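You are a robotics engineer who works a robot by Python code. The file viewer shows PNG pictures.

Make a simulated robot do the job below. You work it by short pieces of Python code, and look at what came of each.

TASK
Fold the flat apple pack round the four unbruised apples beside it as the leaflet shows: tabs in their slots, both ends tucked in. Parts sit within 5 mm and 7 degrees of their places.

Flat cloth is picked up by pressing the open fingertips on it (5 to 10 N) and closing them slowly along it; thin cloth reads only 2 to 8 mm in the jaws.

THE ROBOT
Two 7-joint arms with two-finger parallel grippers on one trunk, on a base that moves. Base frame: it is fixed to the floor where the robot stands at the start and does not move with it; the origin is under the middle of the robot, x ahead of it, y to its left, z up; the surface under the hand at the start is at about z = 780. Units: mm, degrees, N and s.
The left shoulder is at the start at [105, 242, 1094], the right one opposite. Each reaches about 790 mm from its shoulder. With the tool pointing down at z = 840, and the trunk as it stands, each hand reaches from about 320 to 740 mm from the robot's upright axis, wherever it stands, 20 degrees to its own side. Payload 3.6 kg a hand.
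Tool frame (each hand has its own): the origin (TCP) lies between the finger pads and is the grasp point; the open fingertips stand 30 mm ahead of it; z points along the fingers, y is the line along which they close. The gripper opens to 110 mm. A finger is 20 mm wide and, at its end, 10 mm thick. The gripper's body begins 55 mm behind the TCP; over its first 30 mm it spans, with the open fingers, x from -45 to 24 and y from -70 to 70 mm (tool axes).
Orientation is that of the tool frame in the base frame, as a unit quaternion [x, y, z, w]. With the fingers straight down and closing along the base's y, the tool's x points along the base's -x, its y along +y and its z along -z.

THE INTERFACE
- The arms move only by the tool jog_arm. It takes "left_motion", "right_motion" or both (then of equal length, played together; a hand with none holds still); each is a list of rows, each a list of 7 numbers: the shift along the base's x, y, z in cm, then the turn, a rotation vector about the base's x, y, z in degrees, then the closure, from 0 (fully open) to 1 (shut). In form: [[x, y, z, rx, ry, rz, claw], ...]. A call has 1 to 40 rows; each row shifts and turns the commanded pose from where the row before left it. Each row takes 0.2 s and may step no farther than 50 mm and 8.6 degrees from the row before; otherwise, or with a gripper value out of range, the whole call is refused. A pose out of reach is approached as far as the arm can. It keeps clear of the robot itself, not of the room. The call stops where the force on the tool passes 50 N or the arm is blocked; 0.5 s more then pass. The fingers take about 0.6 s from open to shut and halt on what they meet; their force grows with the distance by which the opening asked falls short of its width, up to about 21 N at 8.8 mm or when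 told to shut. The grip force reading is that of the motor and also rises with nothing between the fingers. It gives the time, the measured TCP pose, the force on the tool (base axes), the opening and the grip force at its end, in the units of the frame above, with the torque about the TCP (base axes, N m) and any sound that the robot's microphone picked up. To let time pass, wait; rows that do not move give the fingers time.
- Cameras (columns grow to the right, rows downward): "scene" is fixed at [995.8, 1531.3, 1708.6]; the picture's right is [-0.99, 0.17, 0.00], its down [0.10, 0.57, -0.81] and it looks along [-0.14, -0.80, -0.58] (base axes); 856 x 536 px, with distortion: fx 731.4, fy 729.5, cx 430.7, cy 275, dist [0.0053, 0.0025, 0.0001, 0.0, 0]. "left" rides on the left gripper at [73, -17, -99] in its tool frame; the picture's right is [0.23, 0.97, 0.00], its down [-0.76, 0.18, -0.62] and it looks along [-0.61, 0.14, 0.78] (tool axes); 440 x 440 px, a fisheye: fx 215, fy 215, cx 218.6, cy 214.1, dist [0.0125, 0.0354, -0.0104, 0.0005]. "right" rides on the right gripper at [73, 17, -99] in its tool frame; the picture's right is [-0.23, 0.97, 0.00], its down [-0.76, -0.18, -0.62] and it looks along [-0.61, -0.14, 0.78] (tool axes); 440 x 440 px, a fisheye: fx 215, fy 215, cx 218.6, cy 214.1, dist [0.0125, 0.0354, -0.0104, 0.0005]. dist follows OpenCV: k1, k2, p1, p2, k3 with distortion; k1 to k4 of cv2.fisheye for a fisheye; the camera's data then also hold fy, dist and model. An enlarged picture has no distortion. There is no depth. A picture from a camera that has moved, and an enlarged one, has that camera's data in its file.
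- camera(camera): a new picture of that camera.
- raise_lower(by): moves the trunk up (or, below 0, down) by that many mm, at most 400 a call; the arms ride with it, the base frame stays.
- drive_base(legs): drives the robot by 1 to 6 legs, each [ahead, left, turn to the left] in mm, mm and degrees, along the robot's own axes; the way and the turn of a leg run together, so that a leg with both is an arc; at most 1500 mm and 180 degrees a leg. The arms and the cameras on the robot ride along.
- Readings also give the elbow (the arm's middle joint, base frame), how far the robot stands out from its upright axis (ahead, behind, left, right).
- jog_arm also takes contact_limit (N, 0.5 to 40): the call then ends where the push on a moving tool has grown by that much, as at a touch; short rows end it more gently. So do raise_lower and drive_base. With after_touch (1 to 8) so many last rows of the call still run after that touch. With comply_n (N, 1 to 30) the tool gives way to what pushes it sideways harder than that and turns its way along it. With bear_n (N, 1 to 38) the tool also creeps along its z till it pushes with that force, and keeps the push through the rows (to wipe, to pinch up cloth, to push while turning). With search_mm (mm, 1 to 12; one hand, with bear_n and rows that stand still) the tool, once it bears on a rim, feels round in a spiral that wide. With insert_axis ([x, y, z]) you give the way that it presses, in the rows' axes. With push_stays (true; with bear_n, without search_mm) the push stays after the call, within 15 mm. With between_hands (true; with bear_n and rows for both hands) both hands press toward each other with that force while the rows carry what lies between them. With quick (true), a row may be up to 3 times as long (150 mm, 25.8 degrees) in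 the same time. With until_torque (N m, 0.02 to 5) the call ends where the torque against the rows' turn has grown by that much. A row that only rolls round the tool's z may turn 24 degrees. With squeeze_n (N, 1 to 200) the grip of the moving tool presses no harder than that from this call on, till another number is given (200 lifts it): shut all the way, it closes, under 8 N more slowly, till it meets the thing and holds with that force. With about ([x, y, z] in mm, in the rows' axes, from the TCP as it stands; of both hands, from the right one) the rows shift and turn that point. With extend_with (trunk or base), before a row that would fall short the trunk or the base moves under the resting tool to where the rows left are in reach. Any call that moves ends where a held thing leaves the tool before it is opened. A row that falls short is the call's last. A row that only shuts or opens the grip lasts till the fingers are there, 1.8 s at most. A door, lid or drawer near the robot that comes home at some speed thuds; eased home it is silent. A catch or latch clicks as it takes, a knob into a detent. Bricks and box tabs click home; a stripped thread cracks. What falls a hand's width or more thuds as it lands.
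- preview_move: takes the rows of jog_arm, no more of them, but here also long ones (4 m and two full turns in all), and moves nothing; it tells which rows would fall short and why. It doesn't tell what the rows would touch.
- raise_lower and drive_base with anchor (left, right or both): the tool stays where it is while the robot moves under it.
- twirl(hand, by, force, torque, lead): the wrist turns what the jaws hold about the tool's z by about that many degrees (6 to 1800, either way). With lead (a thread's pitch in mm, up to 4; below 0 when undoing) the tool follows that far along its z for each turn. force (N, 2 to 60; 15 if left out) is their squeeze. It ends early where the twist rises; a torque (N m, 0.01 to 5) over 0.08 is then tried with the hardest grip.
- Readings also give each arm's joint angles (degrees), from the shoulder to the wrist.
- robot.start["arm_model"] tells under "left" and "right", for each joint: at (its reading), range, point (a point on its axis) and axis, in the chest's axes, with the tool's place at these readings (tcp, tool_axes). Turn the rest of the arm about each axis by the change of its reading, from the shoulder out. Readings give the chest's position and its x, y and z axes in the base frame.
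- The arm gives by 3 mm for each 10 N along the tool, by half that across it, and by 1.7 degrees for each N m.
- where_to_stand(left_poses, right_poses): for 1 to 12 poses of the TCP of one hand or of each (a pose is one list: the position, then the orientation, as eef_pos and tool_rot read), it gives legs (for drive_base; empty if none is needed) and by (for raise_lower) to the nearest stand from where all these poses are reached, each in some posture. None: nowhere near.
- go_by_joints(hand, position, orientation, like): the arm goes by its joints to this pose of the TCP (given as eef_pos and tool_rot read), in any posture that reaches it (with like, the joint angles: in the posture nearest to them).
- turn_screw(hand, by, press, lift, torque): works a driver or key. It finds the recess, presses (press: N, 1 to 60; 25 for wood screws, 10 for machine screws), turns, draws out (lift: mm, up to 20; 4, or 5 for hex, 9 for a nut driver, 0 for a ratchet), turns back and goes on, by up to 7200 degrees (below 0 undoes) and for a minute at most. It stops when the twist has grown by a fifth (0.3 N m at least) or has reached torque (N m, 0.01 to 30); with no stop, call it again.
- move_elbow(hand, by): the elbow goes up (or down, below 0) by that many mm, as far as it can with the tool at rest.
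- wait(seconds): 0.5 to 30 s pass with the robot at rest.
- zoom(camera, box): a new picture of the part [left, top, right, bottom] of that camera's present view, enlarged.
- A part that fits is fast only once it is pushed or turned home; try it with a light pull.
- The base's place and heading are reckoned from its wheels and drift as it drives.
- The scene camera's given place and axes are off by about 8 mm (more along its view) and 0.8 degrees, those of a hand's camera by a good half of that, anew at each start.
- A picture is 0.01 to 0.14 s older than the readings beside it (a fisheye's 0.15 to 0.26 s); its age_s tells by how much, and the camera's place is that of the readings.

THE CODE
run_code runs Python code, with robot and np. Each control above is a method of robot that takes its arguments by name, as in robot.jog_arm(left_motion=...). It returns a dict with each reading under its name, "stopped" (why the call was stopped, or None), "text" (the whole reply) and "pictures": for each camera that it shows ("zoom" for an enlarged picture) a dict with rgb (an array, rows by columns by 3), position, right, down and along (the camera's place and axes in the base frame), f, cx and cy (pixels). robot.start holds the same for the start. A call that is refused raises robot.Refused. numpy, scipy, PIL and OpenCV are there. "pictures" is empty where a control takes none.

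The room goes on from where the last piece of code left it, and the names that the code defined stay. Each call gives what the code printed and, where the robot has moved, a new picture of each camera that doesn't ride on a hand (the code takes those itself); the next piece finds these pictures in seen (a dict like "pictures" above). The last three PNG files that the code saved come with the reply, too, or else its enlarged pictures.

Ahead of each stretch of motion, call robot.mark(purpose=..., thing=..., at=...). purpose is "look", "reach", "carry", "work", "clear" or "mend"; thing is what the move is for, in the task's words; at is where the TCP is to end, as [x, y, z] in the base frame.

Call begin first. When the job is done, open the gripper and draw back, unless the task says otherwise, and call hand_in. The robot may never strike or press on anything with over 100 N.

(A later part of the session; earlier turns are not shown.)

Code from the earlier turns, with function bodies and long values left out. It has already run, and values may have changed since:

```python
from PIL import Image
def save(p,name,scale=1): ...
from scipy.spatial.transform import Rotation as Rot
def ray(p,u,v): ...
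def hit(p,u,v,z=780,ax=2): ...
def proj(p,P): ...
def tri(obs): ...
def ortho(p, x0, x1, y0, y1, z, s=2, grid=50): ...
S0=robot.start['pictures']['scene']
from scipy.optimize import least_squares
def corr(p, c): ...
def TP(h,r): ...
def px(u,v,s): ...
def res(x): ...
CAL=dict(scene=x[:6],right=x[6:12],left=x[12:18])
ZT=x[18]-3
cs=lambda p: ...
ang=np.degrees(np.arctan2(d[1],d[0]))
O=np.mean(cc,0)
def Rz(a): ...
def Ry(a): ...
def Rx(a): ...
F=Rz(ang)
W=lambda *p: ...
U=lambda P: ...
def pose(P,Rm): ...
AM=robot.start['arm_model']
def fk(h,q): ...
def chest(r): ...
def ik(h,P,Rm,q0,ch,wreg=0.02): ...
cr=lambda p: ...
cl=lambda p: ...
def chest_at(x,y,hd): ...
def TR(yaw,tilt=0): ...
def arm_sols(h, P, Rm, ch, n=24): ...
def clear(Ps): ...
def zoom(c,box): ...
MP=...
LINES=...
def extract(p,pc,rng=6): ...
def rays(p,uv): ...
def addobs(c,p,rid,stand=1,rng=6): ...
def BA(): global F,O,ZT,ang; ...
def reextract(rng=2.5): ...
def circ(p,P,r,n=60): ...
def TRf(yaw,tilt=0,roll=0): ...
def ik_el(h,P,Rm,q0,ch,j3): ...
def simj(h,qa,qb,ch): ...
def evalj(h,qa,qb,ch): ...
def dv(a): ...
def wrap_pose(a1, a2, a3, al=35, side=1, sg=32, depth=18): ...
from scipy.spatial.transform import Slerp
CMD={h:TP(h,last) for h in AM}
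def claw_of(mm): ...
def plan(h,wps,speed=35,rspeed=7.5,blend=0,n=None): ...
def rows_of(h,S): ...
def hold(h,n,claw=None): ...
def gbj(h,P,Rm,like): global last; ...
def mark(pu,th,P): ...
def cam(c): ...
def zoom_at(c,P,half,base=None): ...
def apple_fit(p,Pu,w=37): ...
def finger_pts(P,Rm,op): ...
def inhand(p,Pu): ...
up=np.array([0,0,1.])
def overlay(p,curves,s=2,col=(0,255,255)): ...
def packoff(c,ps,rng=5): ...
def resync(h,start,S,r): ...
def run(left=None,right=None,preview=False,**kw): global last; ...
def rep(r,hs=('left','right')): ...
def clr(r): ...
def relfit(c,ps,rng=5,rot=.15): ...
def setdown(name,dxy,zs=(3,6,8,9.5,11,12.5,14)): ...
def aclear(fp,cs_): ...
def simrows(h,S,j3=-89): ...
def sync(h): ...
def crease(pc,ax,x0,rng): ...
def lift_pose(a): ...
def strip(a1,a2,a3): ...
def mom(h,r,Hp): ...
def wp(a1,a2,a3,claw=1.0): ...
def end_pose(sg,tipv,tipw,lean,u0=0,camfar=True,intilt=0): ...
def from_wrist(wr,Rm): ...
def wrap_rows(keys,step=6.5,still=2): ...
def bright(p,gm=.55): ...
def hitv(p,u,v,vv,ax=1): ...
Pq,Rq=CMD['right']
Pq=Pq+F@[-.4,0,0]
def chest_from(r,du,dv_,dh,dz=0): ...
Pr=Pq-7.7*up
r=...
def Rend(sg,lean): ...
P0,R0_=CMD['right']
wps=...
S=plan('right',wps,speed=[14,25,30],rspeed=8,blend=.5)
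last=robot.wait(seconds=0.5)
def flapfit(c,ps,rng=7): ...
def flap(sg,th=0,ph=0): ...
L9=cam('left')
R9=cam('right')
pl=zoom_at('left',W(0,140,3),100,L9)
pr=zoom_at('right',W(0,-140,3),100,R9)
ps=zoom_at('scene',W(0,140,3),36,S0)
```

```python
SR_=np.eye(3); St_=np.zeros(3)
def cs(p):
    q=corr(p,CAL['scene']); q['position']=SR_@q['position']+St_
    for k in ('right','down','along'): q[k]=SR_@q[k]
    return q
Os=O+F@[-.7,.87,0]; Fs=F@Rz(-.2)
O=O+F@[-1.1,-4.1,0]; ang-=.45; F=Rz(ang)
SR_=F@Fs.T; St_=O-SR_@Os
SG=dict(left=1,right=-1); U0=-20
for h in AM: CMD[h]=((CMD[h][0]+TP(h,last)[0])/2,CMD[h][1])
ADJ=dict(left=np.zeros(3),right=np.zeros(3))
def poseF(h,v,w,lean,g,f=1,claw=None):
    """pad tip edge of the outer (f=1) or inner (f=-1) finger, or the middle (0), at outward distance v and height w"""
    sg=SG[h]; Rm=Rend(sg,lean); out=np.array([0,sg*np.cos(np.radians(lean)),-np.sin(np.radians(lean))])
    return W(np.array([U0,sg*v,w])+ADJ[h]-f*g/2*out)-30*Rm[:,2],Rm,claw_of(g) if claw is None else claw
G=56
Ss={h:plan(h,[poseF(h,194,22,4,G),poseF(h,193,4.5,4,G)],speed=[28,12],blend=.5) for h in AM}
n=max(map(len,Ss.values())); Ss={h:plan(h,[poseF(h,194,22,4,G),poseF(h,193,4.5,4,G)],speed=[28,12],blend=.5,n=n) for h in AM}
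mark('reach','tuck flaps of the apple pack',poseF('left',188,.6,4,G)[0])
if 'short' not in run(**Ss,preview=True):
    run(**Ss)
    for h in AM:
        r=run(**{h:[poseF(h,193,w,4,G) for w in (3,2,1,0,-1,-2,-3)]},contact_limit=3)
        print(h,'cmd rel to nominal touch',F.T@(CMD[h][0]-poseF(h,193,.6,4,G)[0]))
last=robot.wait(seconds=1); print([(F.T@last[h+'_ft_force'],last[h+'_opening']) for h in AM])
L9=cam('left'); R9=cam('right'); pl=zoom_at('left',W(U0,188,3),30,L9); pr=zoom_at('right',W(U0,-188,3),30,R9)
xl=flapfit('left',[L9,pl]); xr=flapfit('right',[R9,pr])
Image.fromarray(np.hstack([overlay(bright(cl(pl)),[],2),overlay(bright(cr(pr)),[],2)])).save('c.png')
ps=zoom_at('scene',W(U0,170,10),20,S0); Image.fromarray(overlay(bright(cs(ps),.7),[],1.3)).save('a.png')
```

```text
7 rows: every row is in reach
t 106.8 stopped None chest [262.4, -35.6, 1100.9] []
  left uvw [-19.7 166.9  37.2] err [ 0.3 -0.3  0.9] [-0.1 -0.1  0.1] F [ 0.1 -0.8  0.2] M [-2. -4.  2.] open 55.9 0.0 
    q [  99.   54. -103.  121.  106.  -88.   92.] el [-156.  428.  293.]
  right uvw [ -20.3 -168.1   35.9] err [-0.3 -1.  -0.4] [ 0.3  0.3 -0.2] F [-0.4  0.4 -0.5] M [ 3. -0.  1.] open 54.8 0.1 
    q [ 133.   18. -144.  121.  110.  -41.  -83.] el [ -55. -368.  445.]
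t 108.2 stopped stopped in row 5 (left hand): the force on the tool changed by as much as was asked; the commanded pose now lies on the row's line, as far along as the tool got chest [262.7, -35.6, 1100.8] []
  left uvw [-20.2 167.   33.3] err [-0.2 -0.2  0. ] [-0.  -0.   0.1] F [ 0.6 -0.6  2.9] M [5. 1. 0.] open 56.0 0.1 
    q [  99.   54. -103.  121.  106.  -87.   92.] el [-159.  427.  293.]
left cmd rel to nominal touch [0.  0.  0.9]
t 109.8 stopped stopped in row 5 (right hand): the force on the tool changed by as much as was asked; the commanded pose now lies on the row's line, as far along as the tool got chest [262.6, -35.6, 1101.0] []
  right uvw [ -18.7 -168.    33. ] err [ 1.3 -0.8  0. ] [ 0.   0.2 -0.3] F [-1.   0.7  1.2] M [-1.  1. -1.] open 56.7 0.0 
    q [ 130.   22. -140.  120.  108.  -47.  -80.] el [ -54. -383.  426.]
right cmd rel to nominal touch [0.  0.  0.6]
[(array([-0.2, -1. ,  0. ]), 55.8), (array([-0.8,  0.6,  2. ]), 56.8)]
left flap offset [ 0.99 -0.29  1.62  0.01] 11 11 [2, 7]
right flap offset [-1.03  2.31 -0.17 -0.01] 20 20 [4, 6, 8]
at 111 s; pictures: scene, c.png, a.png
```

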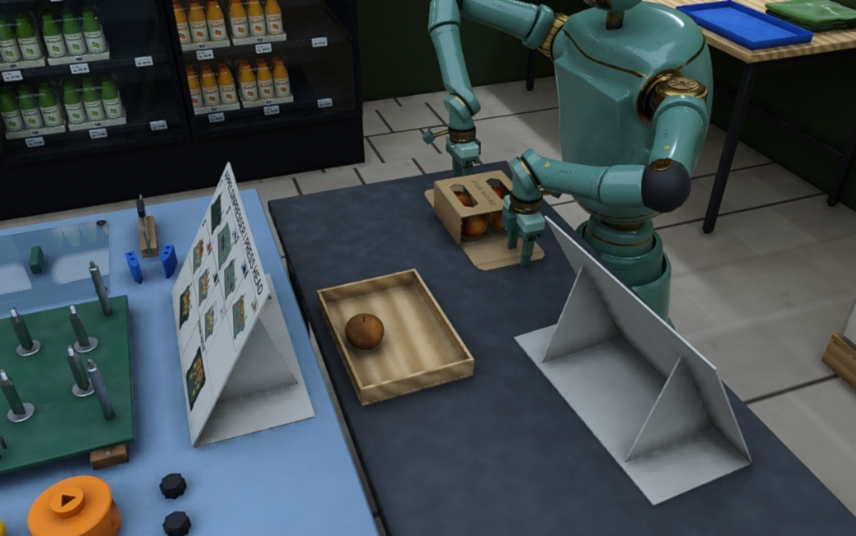

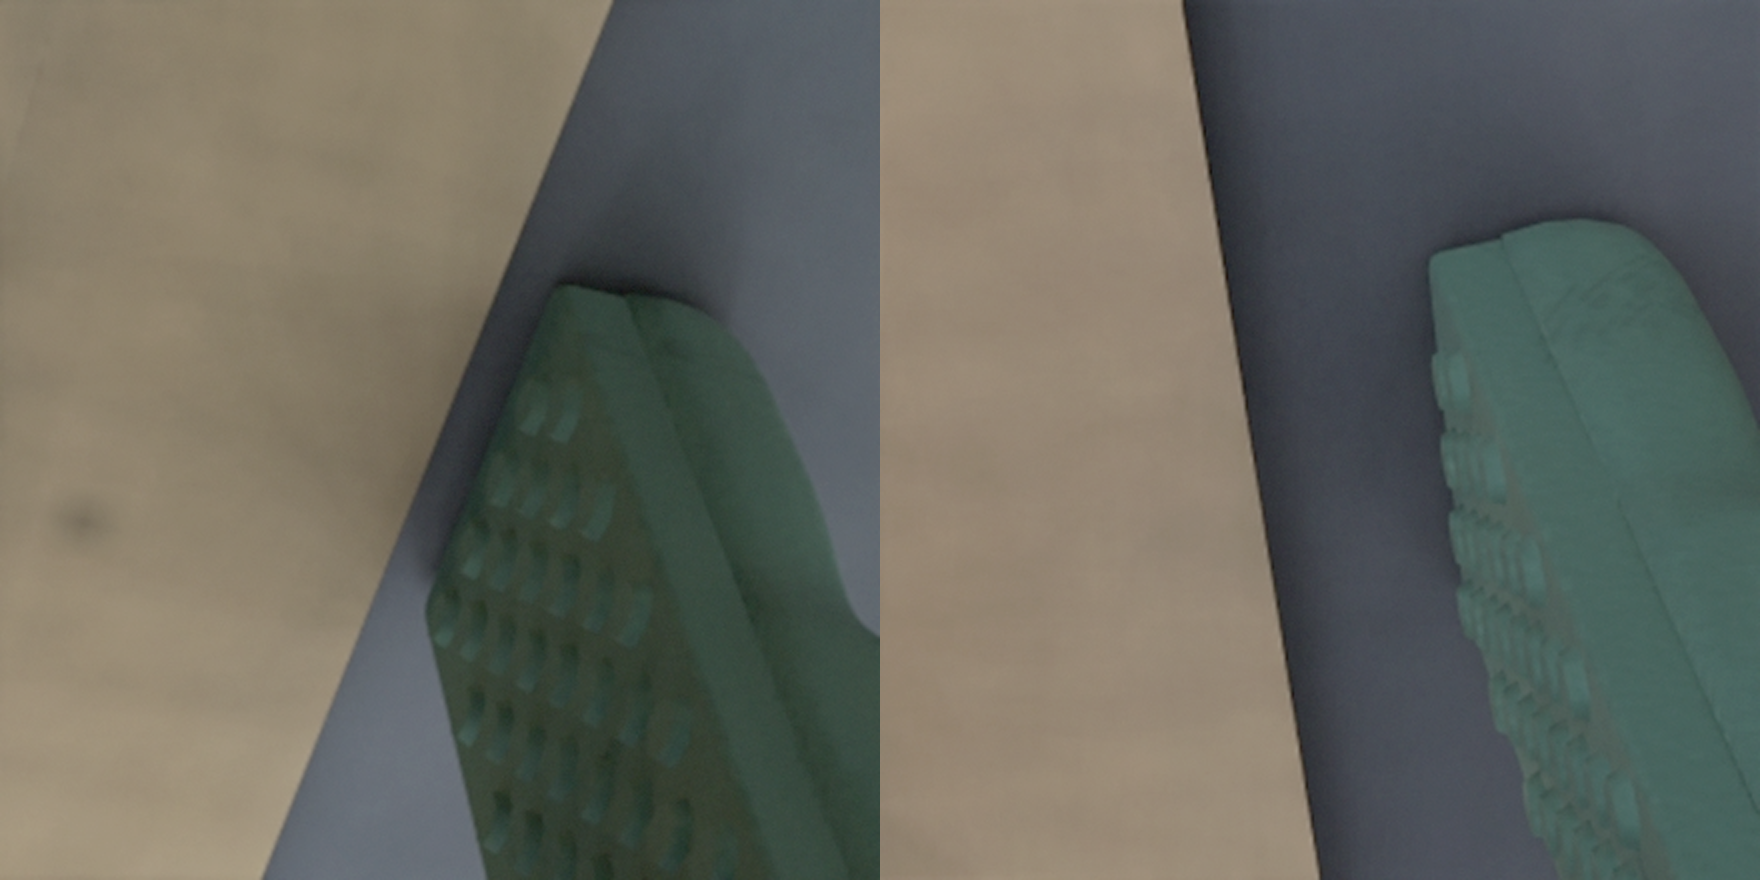

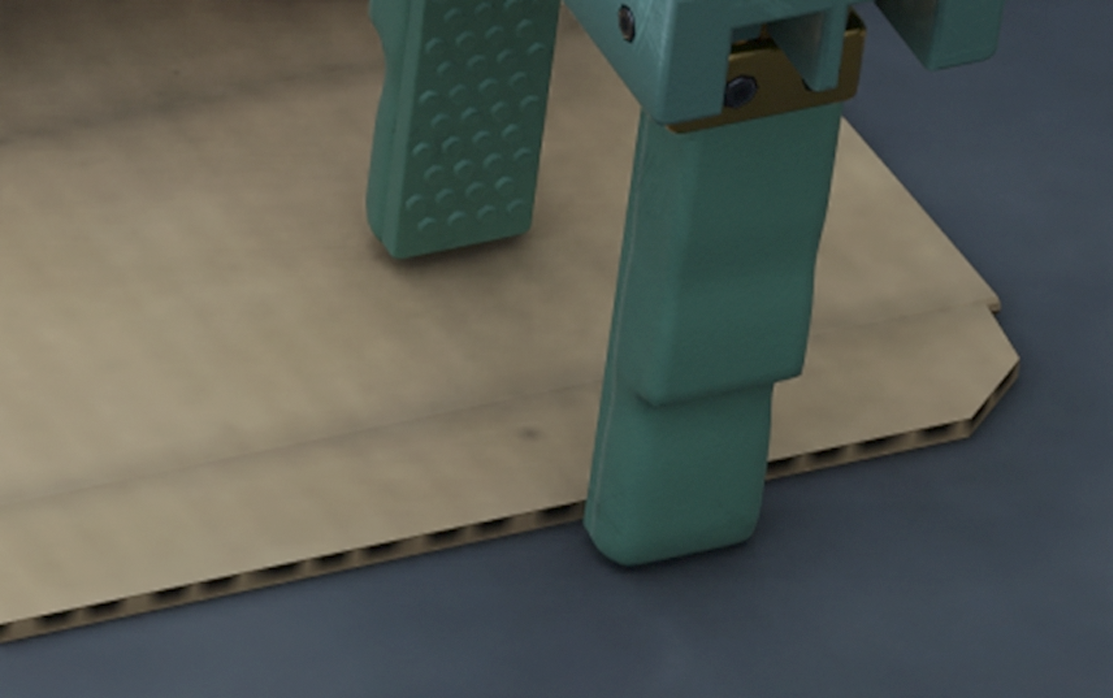

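```python
gl=U(hit(cl(pl),*px(490,440,2),ZT+1.5))[1]-U(hit(cl(pl),*px(436,440,2),ZT+3.8))[1]
gr=U(hit(cr(pr),*px(1228-880,270,2),ZT+3.5))[1]-U(hit(cr(pr),*px(1429-880,270,2),ZT+1.2))[1]
print(gl,gr)
ADJ['left']=np.array([0,(193-gl)-187.9,0.75]); ADJ['right']=np.array([0,-((193-gr)-187.9),0.9]); print(ADJ)
mark('reach','tuck flaps of the apple pack',poseF('left',186.5,.6,4,G)[0])
Ss={h:plan(h,[poseF(h,186.5,.6,4,G)],n=5) for h in AM}
for h in AM: Ss[h]+=[Ss[h][-1]]*4
r=run(**Ss); print([F.T@r[h+'_mean force'] for h in AM])
def look_ends(v,w,half=30,th=None,ph=0,sh=20):
    global L9,R9,pl,pr,ps
    L9=cam('left'); R9=cam('right'); pl=zoom_at('left',W(U0,v,w),half,L9); pr=zoom_at('right',W(U0,-v,w),half,R9)
    m=lambda sg:[] if th is None else [np.array(c_)+[0,ADJ['left' if sg>0 else 'right'][1],0] for c_ in flap(sg,th,ph)]
    Image.fromarray(np.hstack([overlay(bright(cl(pl),.65),m(1),2),overlay(bright(cr(pr),.65),m(-1),2)])).save('c.png')
    ps=zoom_at('scene',W(U0,v-20,w),sh,S0); Image.fromarray(overlay(bright(cs(ps),.7),[] if th is None else flap(1,th,ph),1.3)).save('a.png')
look_ends(188,3)
```

```text
3.1456747725955267 9.066892325860522
{'left': array([0. , 2. , 0.8]), 'right': array([0. , 4. , 0.9])}
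t 112.6 stopped None chest [262.6, -35.6, 1101.4] []
  left uvw [-19.8 163.7  34.2] err [0.2 1.  1. ] [ 0.2 -0.   0. ] F [-0.8  4.   0.5] M [13.  2.  3.] open 57.2 2.5 
    q [  99.   53. -103.  121.  106.  -88.   93.] el [-152.  424.  293.]
  right uvw [ -18.  -158.9   32.3] err [ 2.  -2.2 -1. ] [-0.2  0.2 -0.3] F [ 0.2 -4.7 -0.8] M [-15.   1.   1.] open 56.3 2.8 
    q [ 124.   25. -132.  120.  106.  -56.  -75.] el [ -50. -403.  400.]
[array([-0.5,  4.8, -0.1]), array([ 0.2, -4.9,  0.1])]
at 113 s; pictures: scene, c.png, a.png
```

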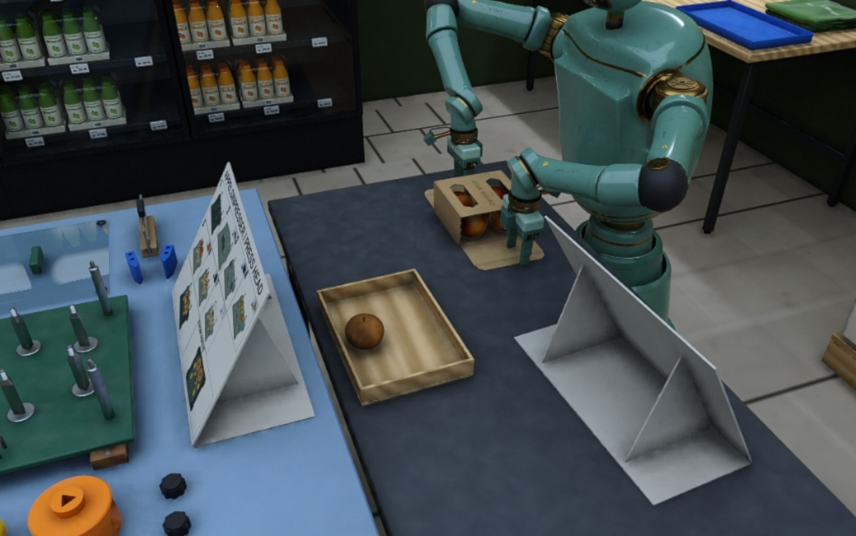

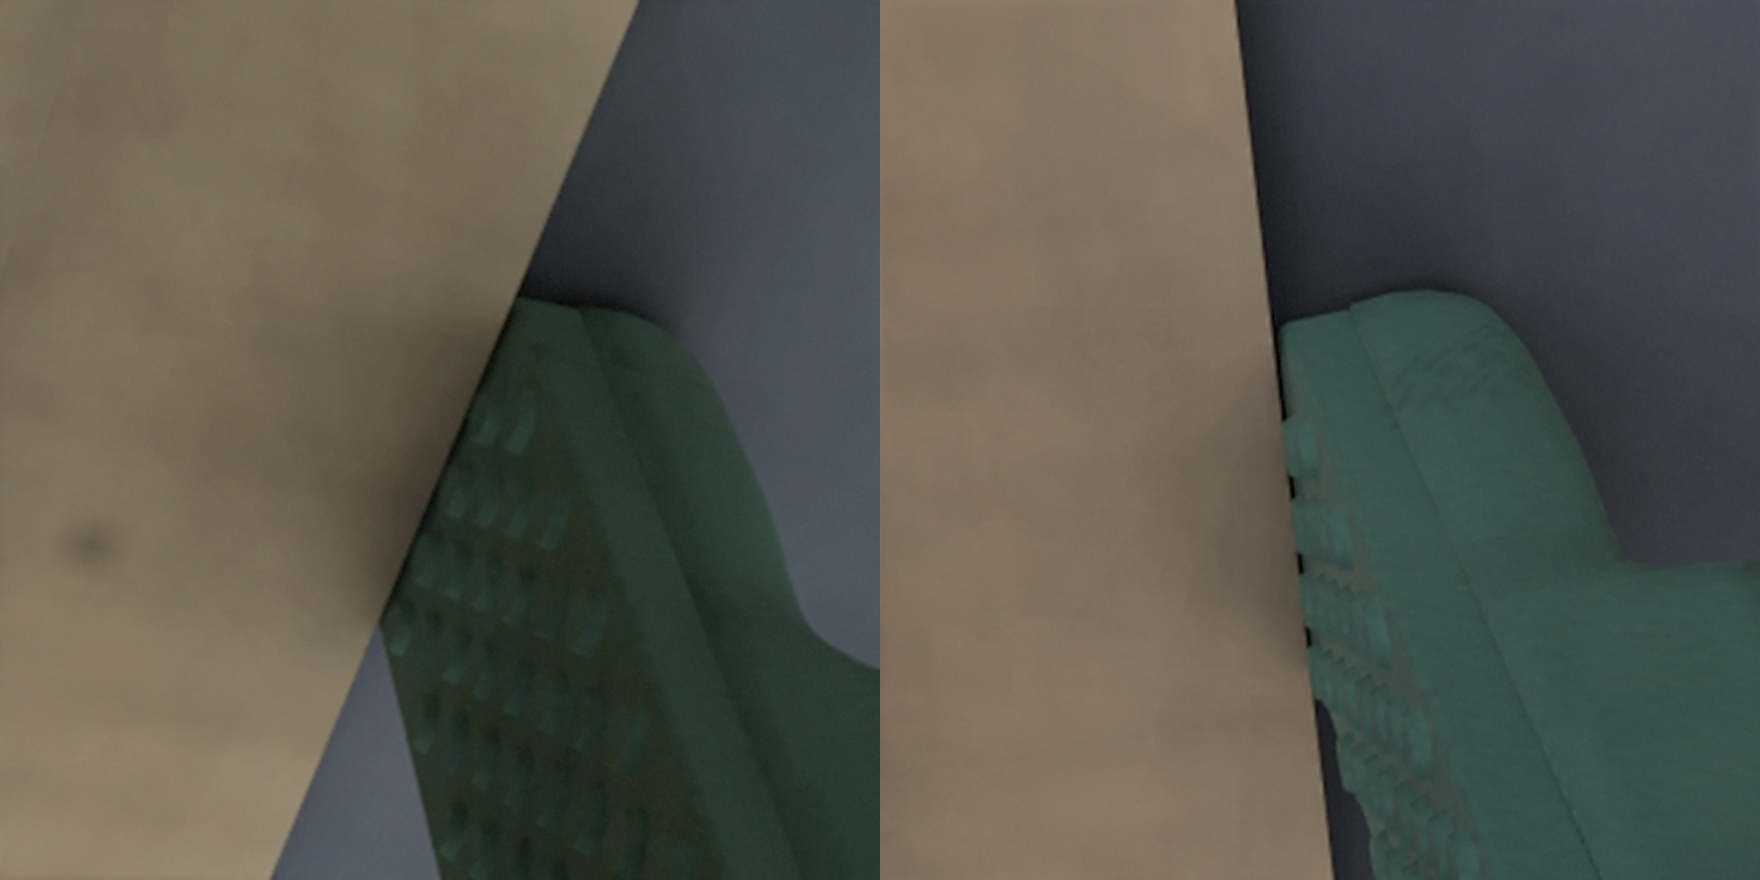

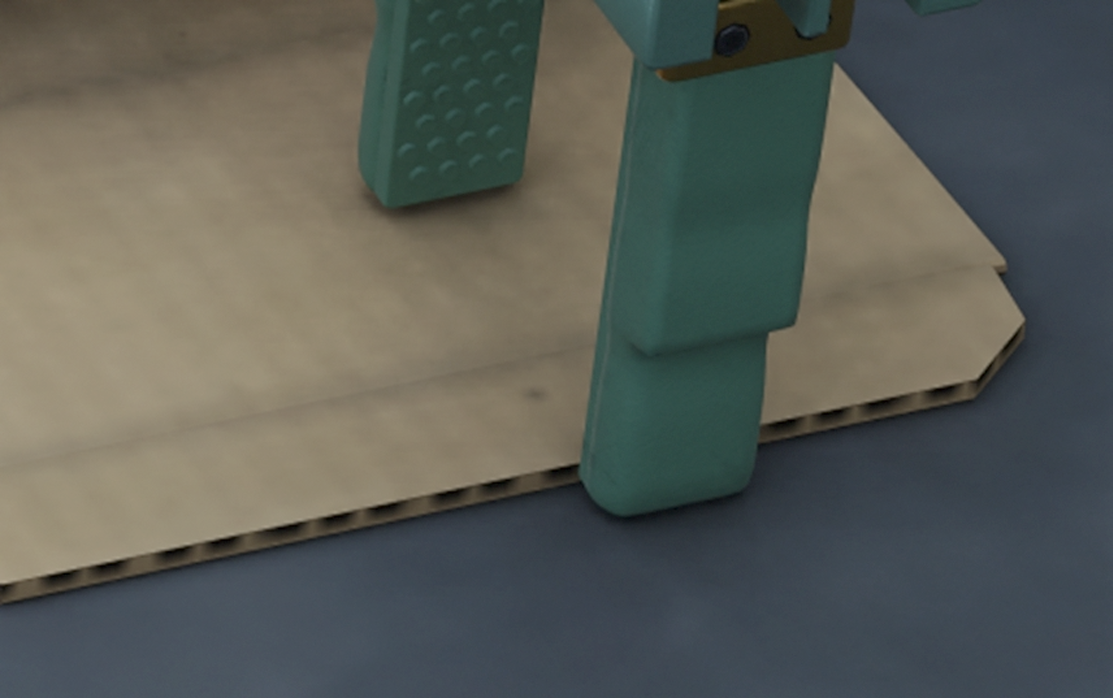

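```python
def arc(h,th,R=99.5):
    a=np.radians(th); return poseF(h,86.5+R*np.cos(a)+.9*np.sin(a),1.5+R*np.sin(a)-.9*np.cos(a),4+th*.5,G)
mark('work','end flaps of the apple pack, raise by their edges',arc('left',50)[0])
r=run(**{h:[arc(h,t,R) for t,R in ((.6,99.7),(2,99.5),(4,99.5),(7,99.5),(10,99.5),(13,99.5),(15,99.5),(15,99.5),(15,99.5),(15,99.5))] for h in AM}); print([F.T@r[h+'_mean force'] for h in AM])
look_ends(184,28,45,15,0,30)
```

```text
t 114.7 stopped None chest [261.8, -35.6, 1101.7] []
  left uvw [-19.1 163.1  61.7] err [ 0.9 -0.2 -0.4] [ 0.1  0.  -0.1] F [ 0.3 -0.6  0.4] M [ 2.  3. -1.] open 55.9 0.1 
    q [100.  58. -99. 122. 111. -84.  86.] el [-177.  440.  297.]
  right uvw [ -19.8 -157.9   62.8] err [ 0.2 -0.5  0.6] [-0.2  0.2 -0.3] F [-0.6 -0.7  0. ] M [-0. -1. -2.] open 54.8 0.0 
    q [ 123.   34. -126.  123.  107.  -58.  -79.] el [ -67. -441.  389.]
[array([-0.1,  0. ,  0.2]), array([ 0.3,  0. , -0.3])]
at 115 s; pictures: scene, c.png, a.png
```

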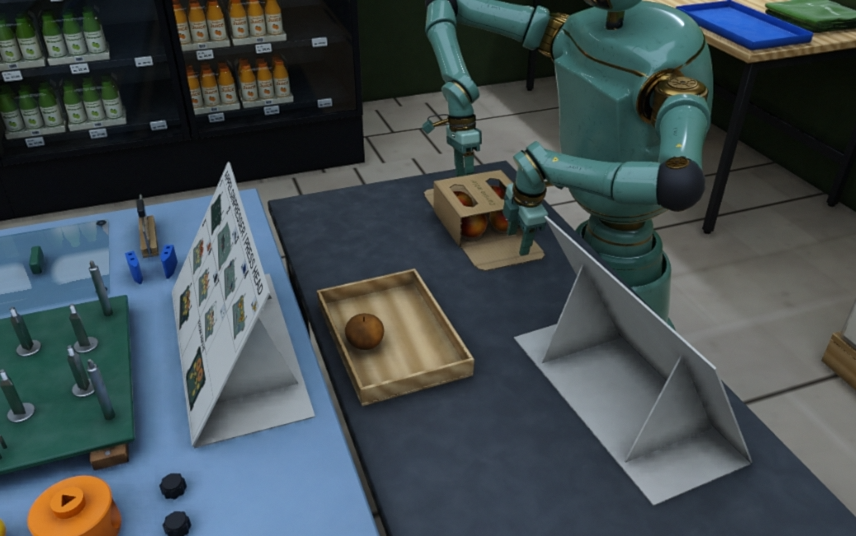

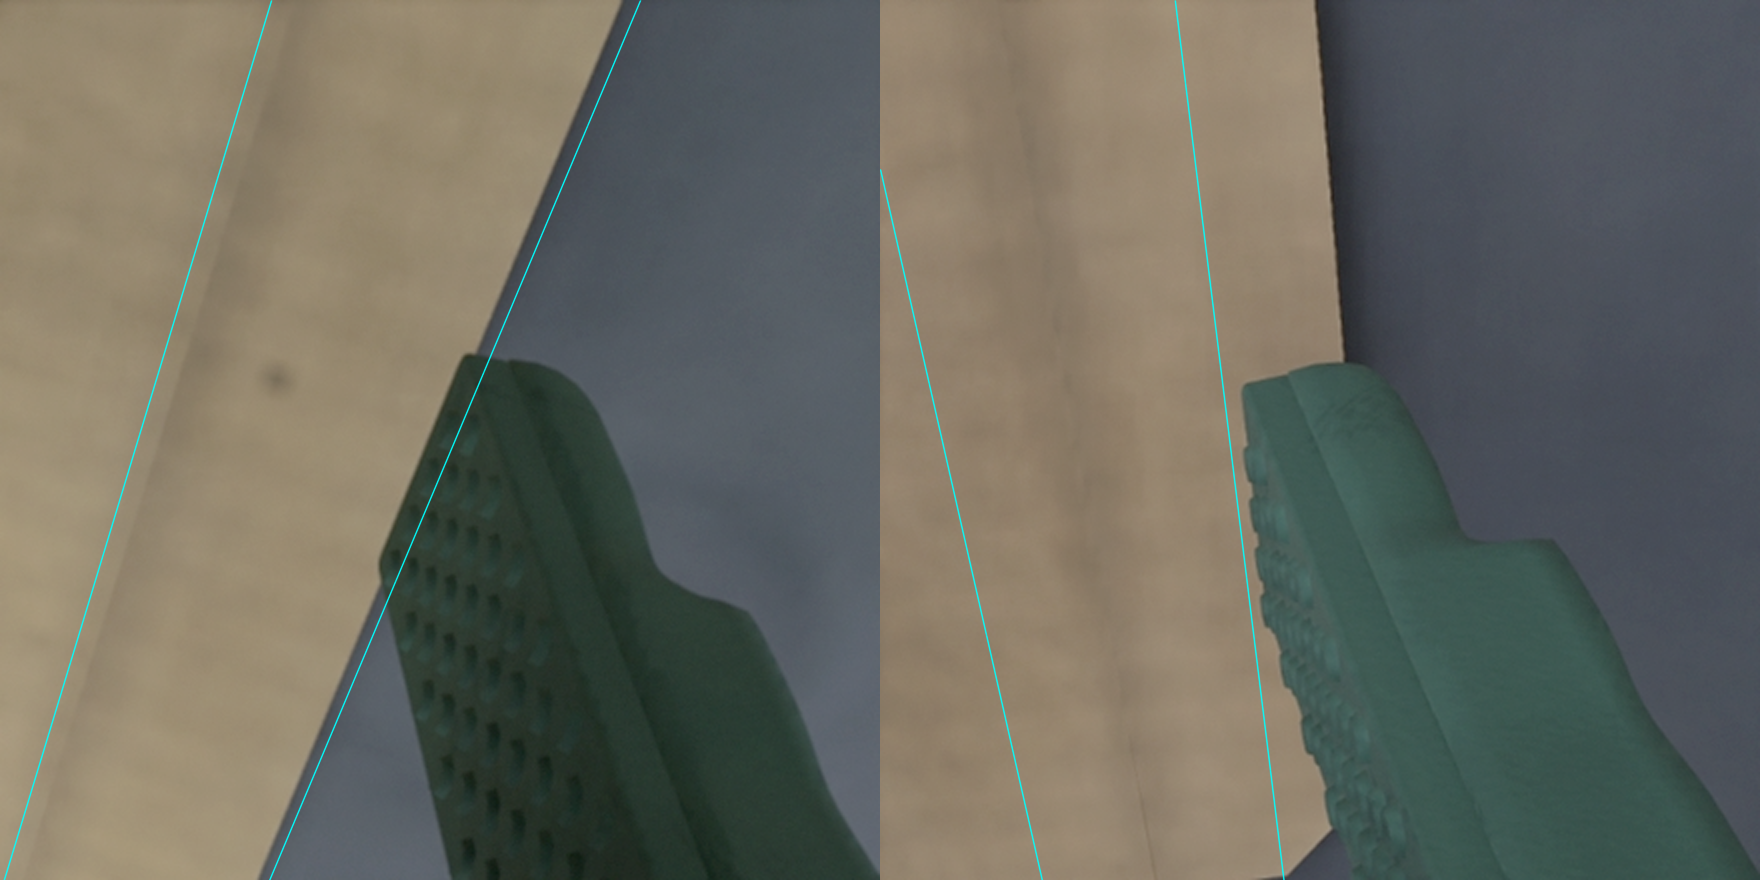

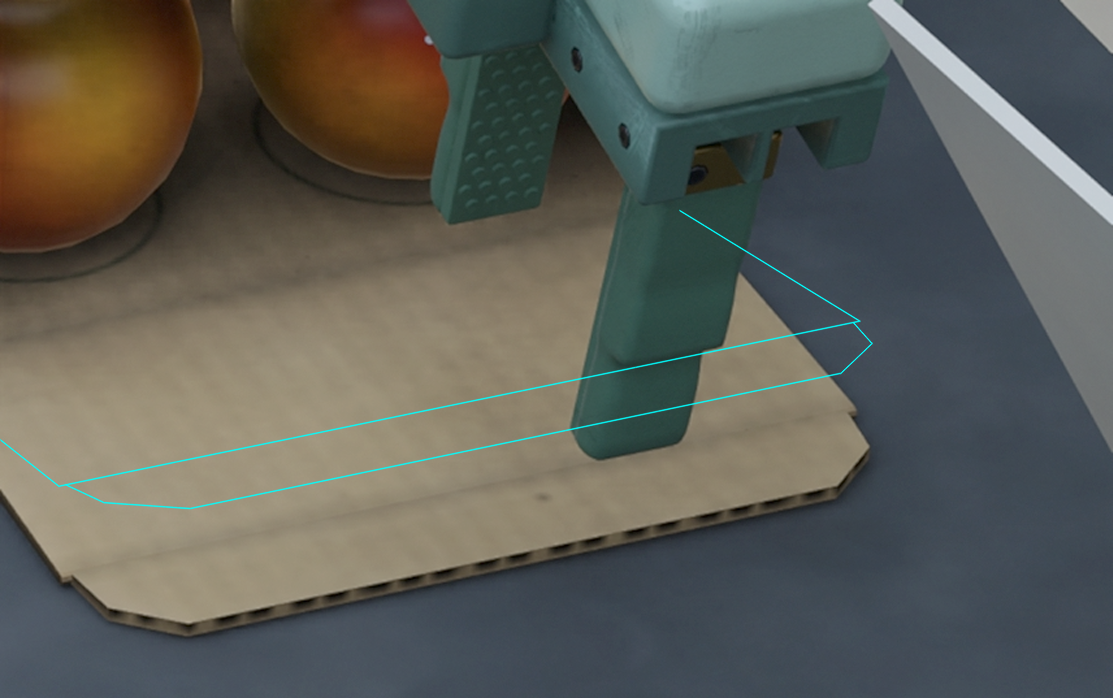

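```python
xs=flapfit('scene',[zoom_at('scene',W(0,140,3),36,S0)],9) if False else None
xl=flapfit('left',[L9]); xr=flapfit('right',[R9])
mark('mend','tuck flaps of the apple pack',poseF('left',185,0,3.5,G)[0])
Ss={h:plan(h,[poseF(h,191,10,3.5,G),poseF(h,190.5,1.5,3.5,G)],speed=[10,4],n=6)+[poseF(h,v,w,3.5,G) for v,w in ((190,.3),(189,-.3),(187.5,-.4),(186,-.4),(185,-.4),(185,-.4),(185,-.4),(185,-.4))] for h in AM}
r=run(**Ss); print([F.T@r[h+'_mean force'] for h in AM])
look_ends(188,3,20)
```

```text
left flap offset [ 1.53  1.15 -4.34  0.02] 18 15 [2, 3, 7]
right flap offset [-1.76 -0.03 -1.34 -0.02] 15 15 [4, 6, 8]
t 117.6 stopped None chest [261.7, -36.0, 1101.3] []
  left uvw [-20.1 162.5  33.1] err [-0.1  1.7  1.1] [ 0.3 -0.1  0. ] F [-1.3  5.1  1.2] M [18.  3.  4.] open 56.7 1.6 
    q [  99.   52. -103.  121.  106.  -88.   94.] el [-153.  423.  292.]
  right uvw [ -19.2 -158.7   31.1] err [ 0.8 -3.8 -1. ] [-0.6  0.1 -0.3] F [ 0.2 -8.7  2.3] M [-35.  -2.   2.] open 56.8 4.0 
    q [ 119.   28. -126.  119.  106.  -65.  -72.] el [ -49. -412.  374.]
[array([-1.5,  4.8,  1.3]), array([ 0.6, -8.8,  2.5])]
at 118 s; pictures: scene, c.png, a.png
```

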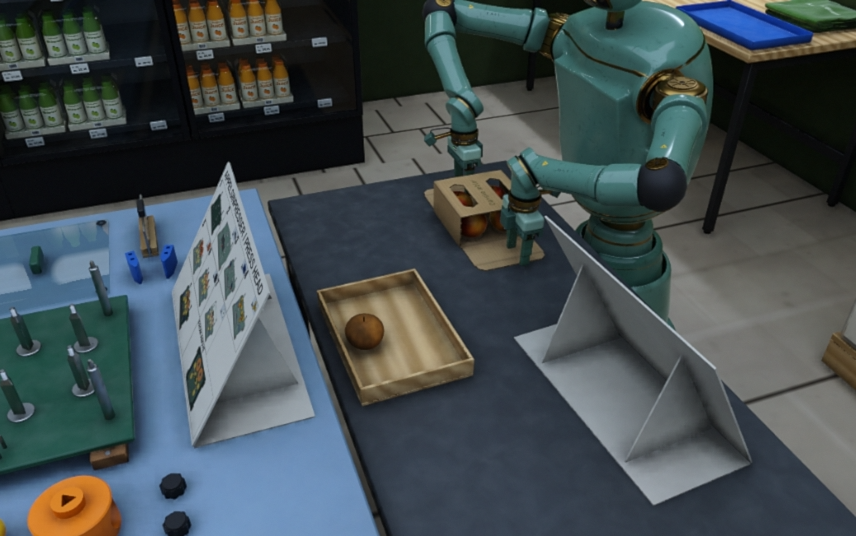

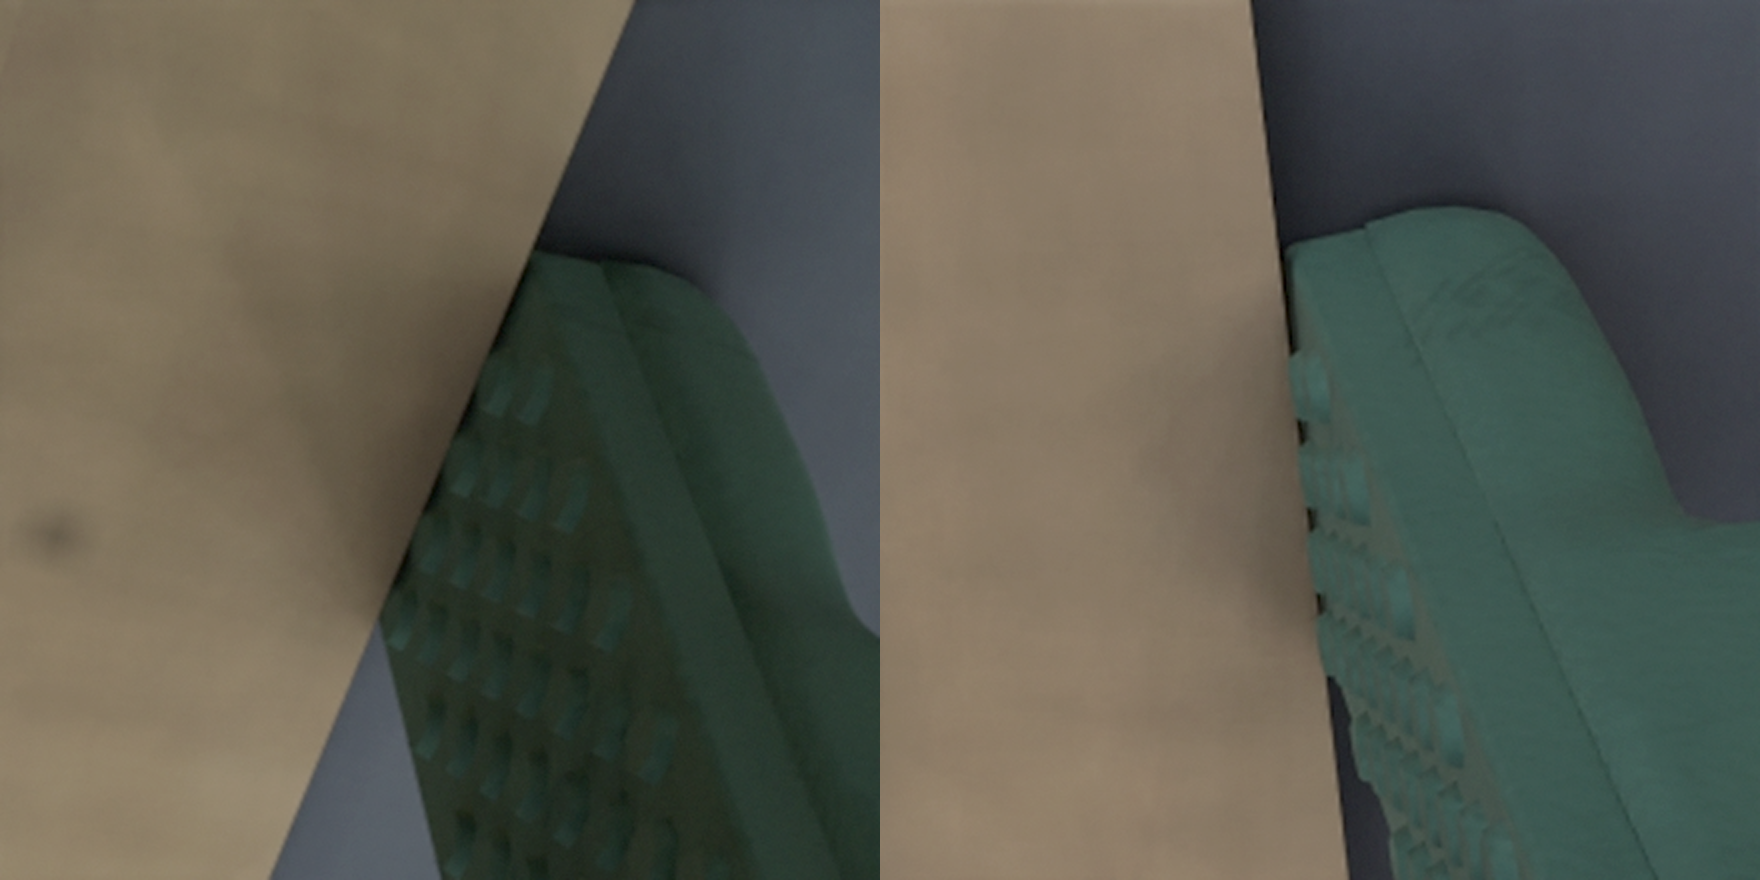

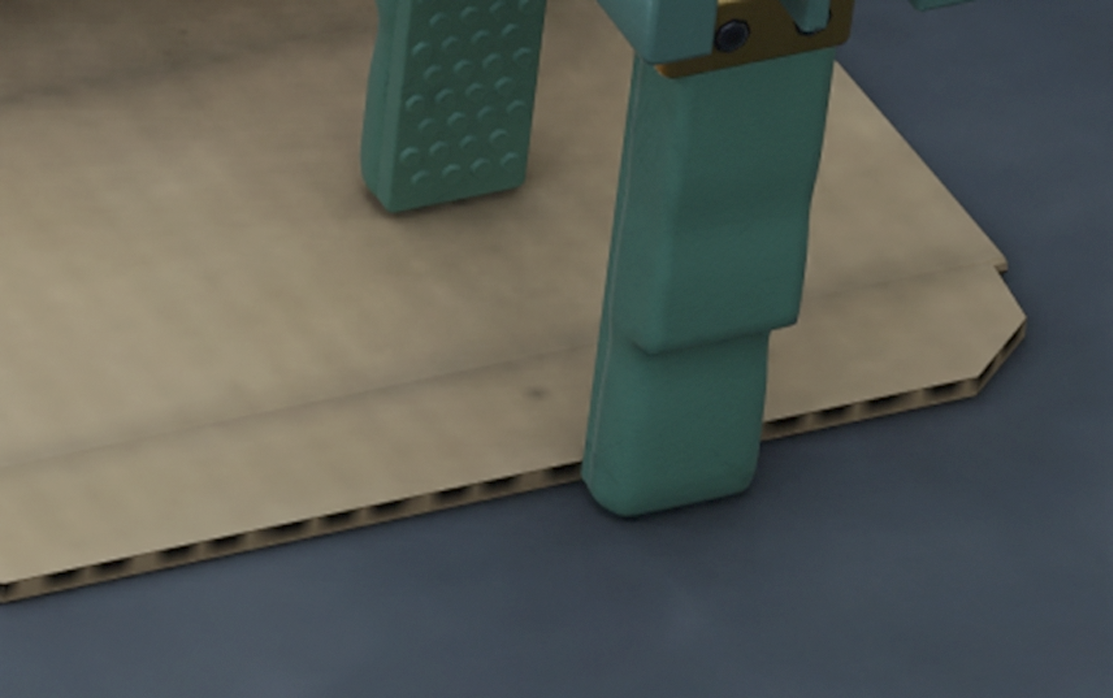

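```python
ADJ['left'][1]-=1.3
def arc(h,th,R=98):
    a=np.radians(th); return poseF(h,86.5+R*np.cos(a)+.9*np.sin(a),1.5+R*np.sin(a)-.9*np.cos(a),3.5+max(0,th-4)*.5,G)
mark('work','end flaps of the apple pack, raise by their edges',arc('left',50)[0])
r=run(**{h:[poseF(h,184.5,-.4,3.5,G)]*2+[arc(h,t) for t in (0,1,2,3,4,4,4,4)] for h in AM}); print([F.T@r[h+'_mean force'] for h in AM])
look_ends(188,9,24,sh=24)
```

```text
t 119.7 stopped None chest [262.1, -35.5, 1101.3] []
  left uvw [-18.6 161.2  38.9] err [ 1.4  2.4 -0.9] [ 0.5 -0.2  0. ] F [ 0.5  8.9 -1.6] M [30.  4.  0.] open 57.8 4.6 
    q [ 100.   52. -103.  121.  106.  -89.   94.] el [-150.  423.  297.]
  right uvw [ -18.6 -158.1   40.1] err [ 1.4 -3.8  0.1] [-0.6  0.1 -0.2] F [ 1.4 -8.4 -0.4] M [-24.  -1.   1.] open 56.8 4.3 
    q [ 120.   28. -126.  120.  107.  -65.  -72.] el [ -50. -410.  380.]
[array([-0.5,  8.3,  0.2]), array([ 0.7, -8.9, -0.3])]
at 120 s; pictures: scene, c.png, a.png
```

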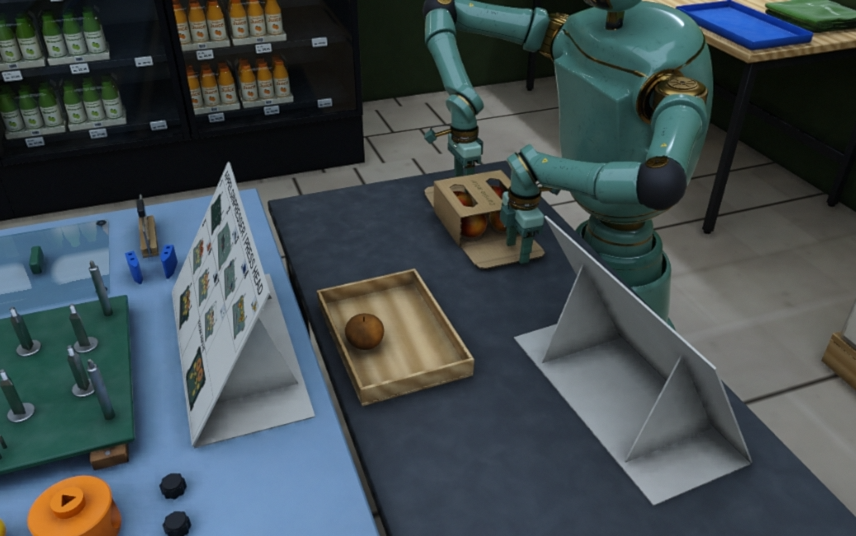

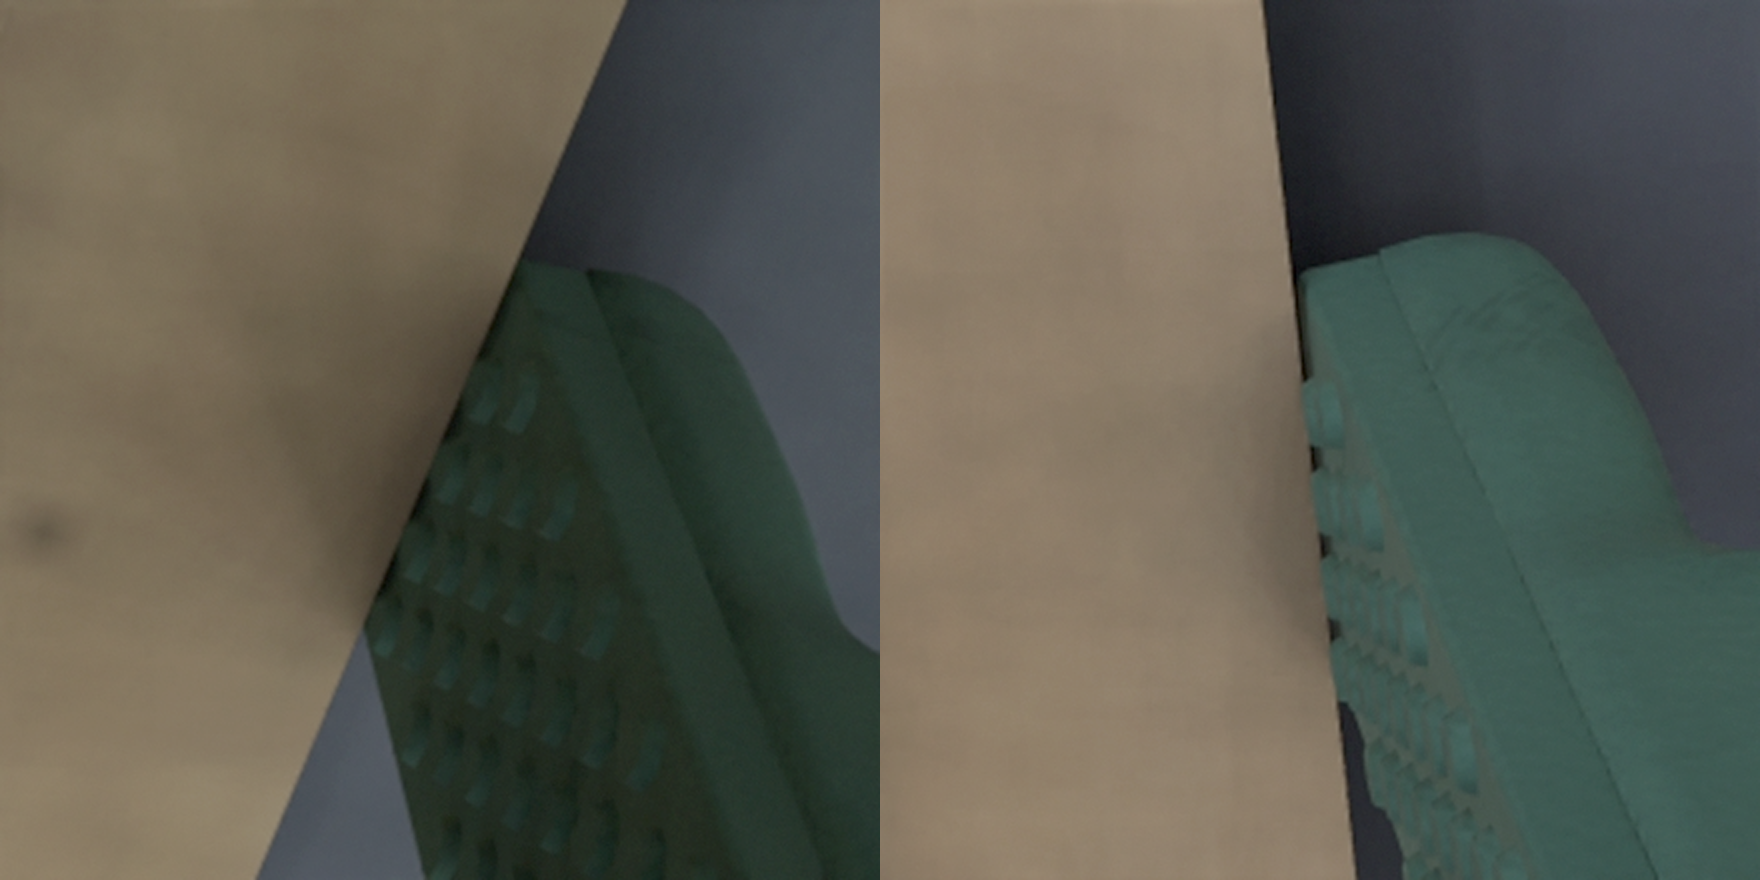

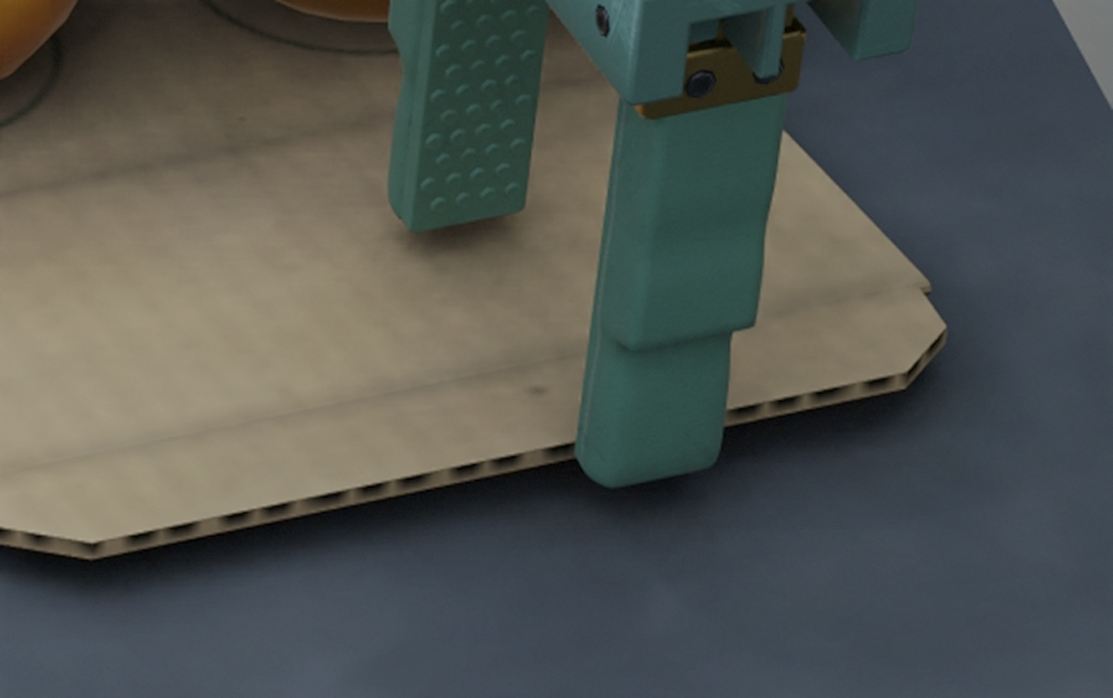

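```python
r=run(**{h:[arc(h,t,R) for t,R in ((5,97.7),(7,97.5),(9.5,97.5),(12,97.5),(14.5,97.5),(17,97.5),(19.5,97.5),(21,97.5),(22,97.5),(22,97.5),(22,97.5),(22,97.5))] for h in AM}); print([F.T@r[h+'_mean force'] for h in AM])
look_ends(181,40,24,sh=30)
```

```text
t 122.2 stopped None chest [262.0, -35.6, 1101.3] []
  left uvw [-17.9 157.5  75.1] err [2.1 0.4 1.9] [-0.2 -0.1 -0. ] F [ 0.5 -1.1 -0.2] M [-2.  0. -1.] open 55.9 0.1 
    q [100.  58. -98. 123. 113. -84.  86.] el [-172.  439.  303.]
  right uvw [ -19.3 -155.1   73.4] err [ 0.7 -2.7  0. ] [ 0.1  0.2 -0.3] F [-1.2  0.2  0.3] M [ 1. -0.  0.] open 54.7 0.1 
    q [ 121.   36. -121.  123.  108.  -61.  -79.] el [ -67. -455.  381.]
[array([ 0.1, -0.2, -0.1]), array([0.3, 0.2, 0.4])]
at 122 s; pictures: scene, c.png, a.png
```

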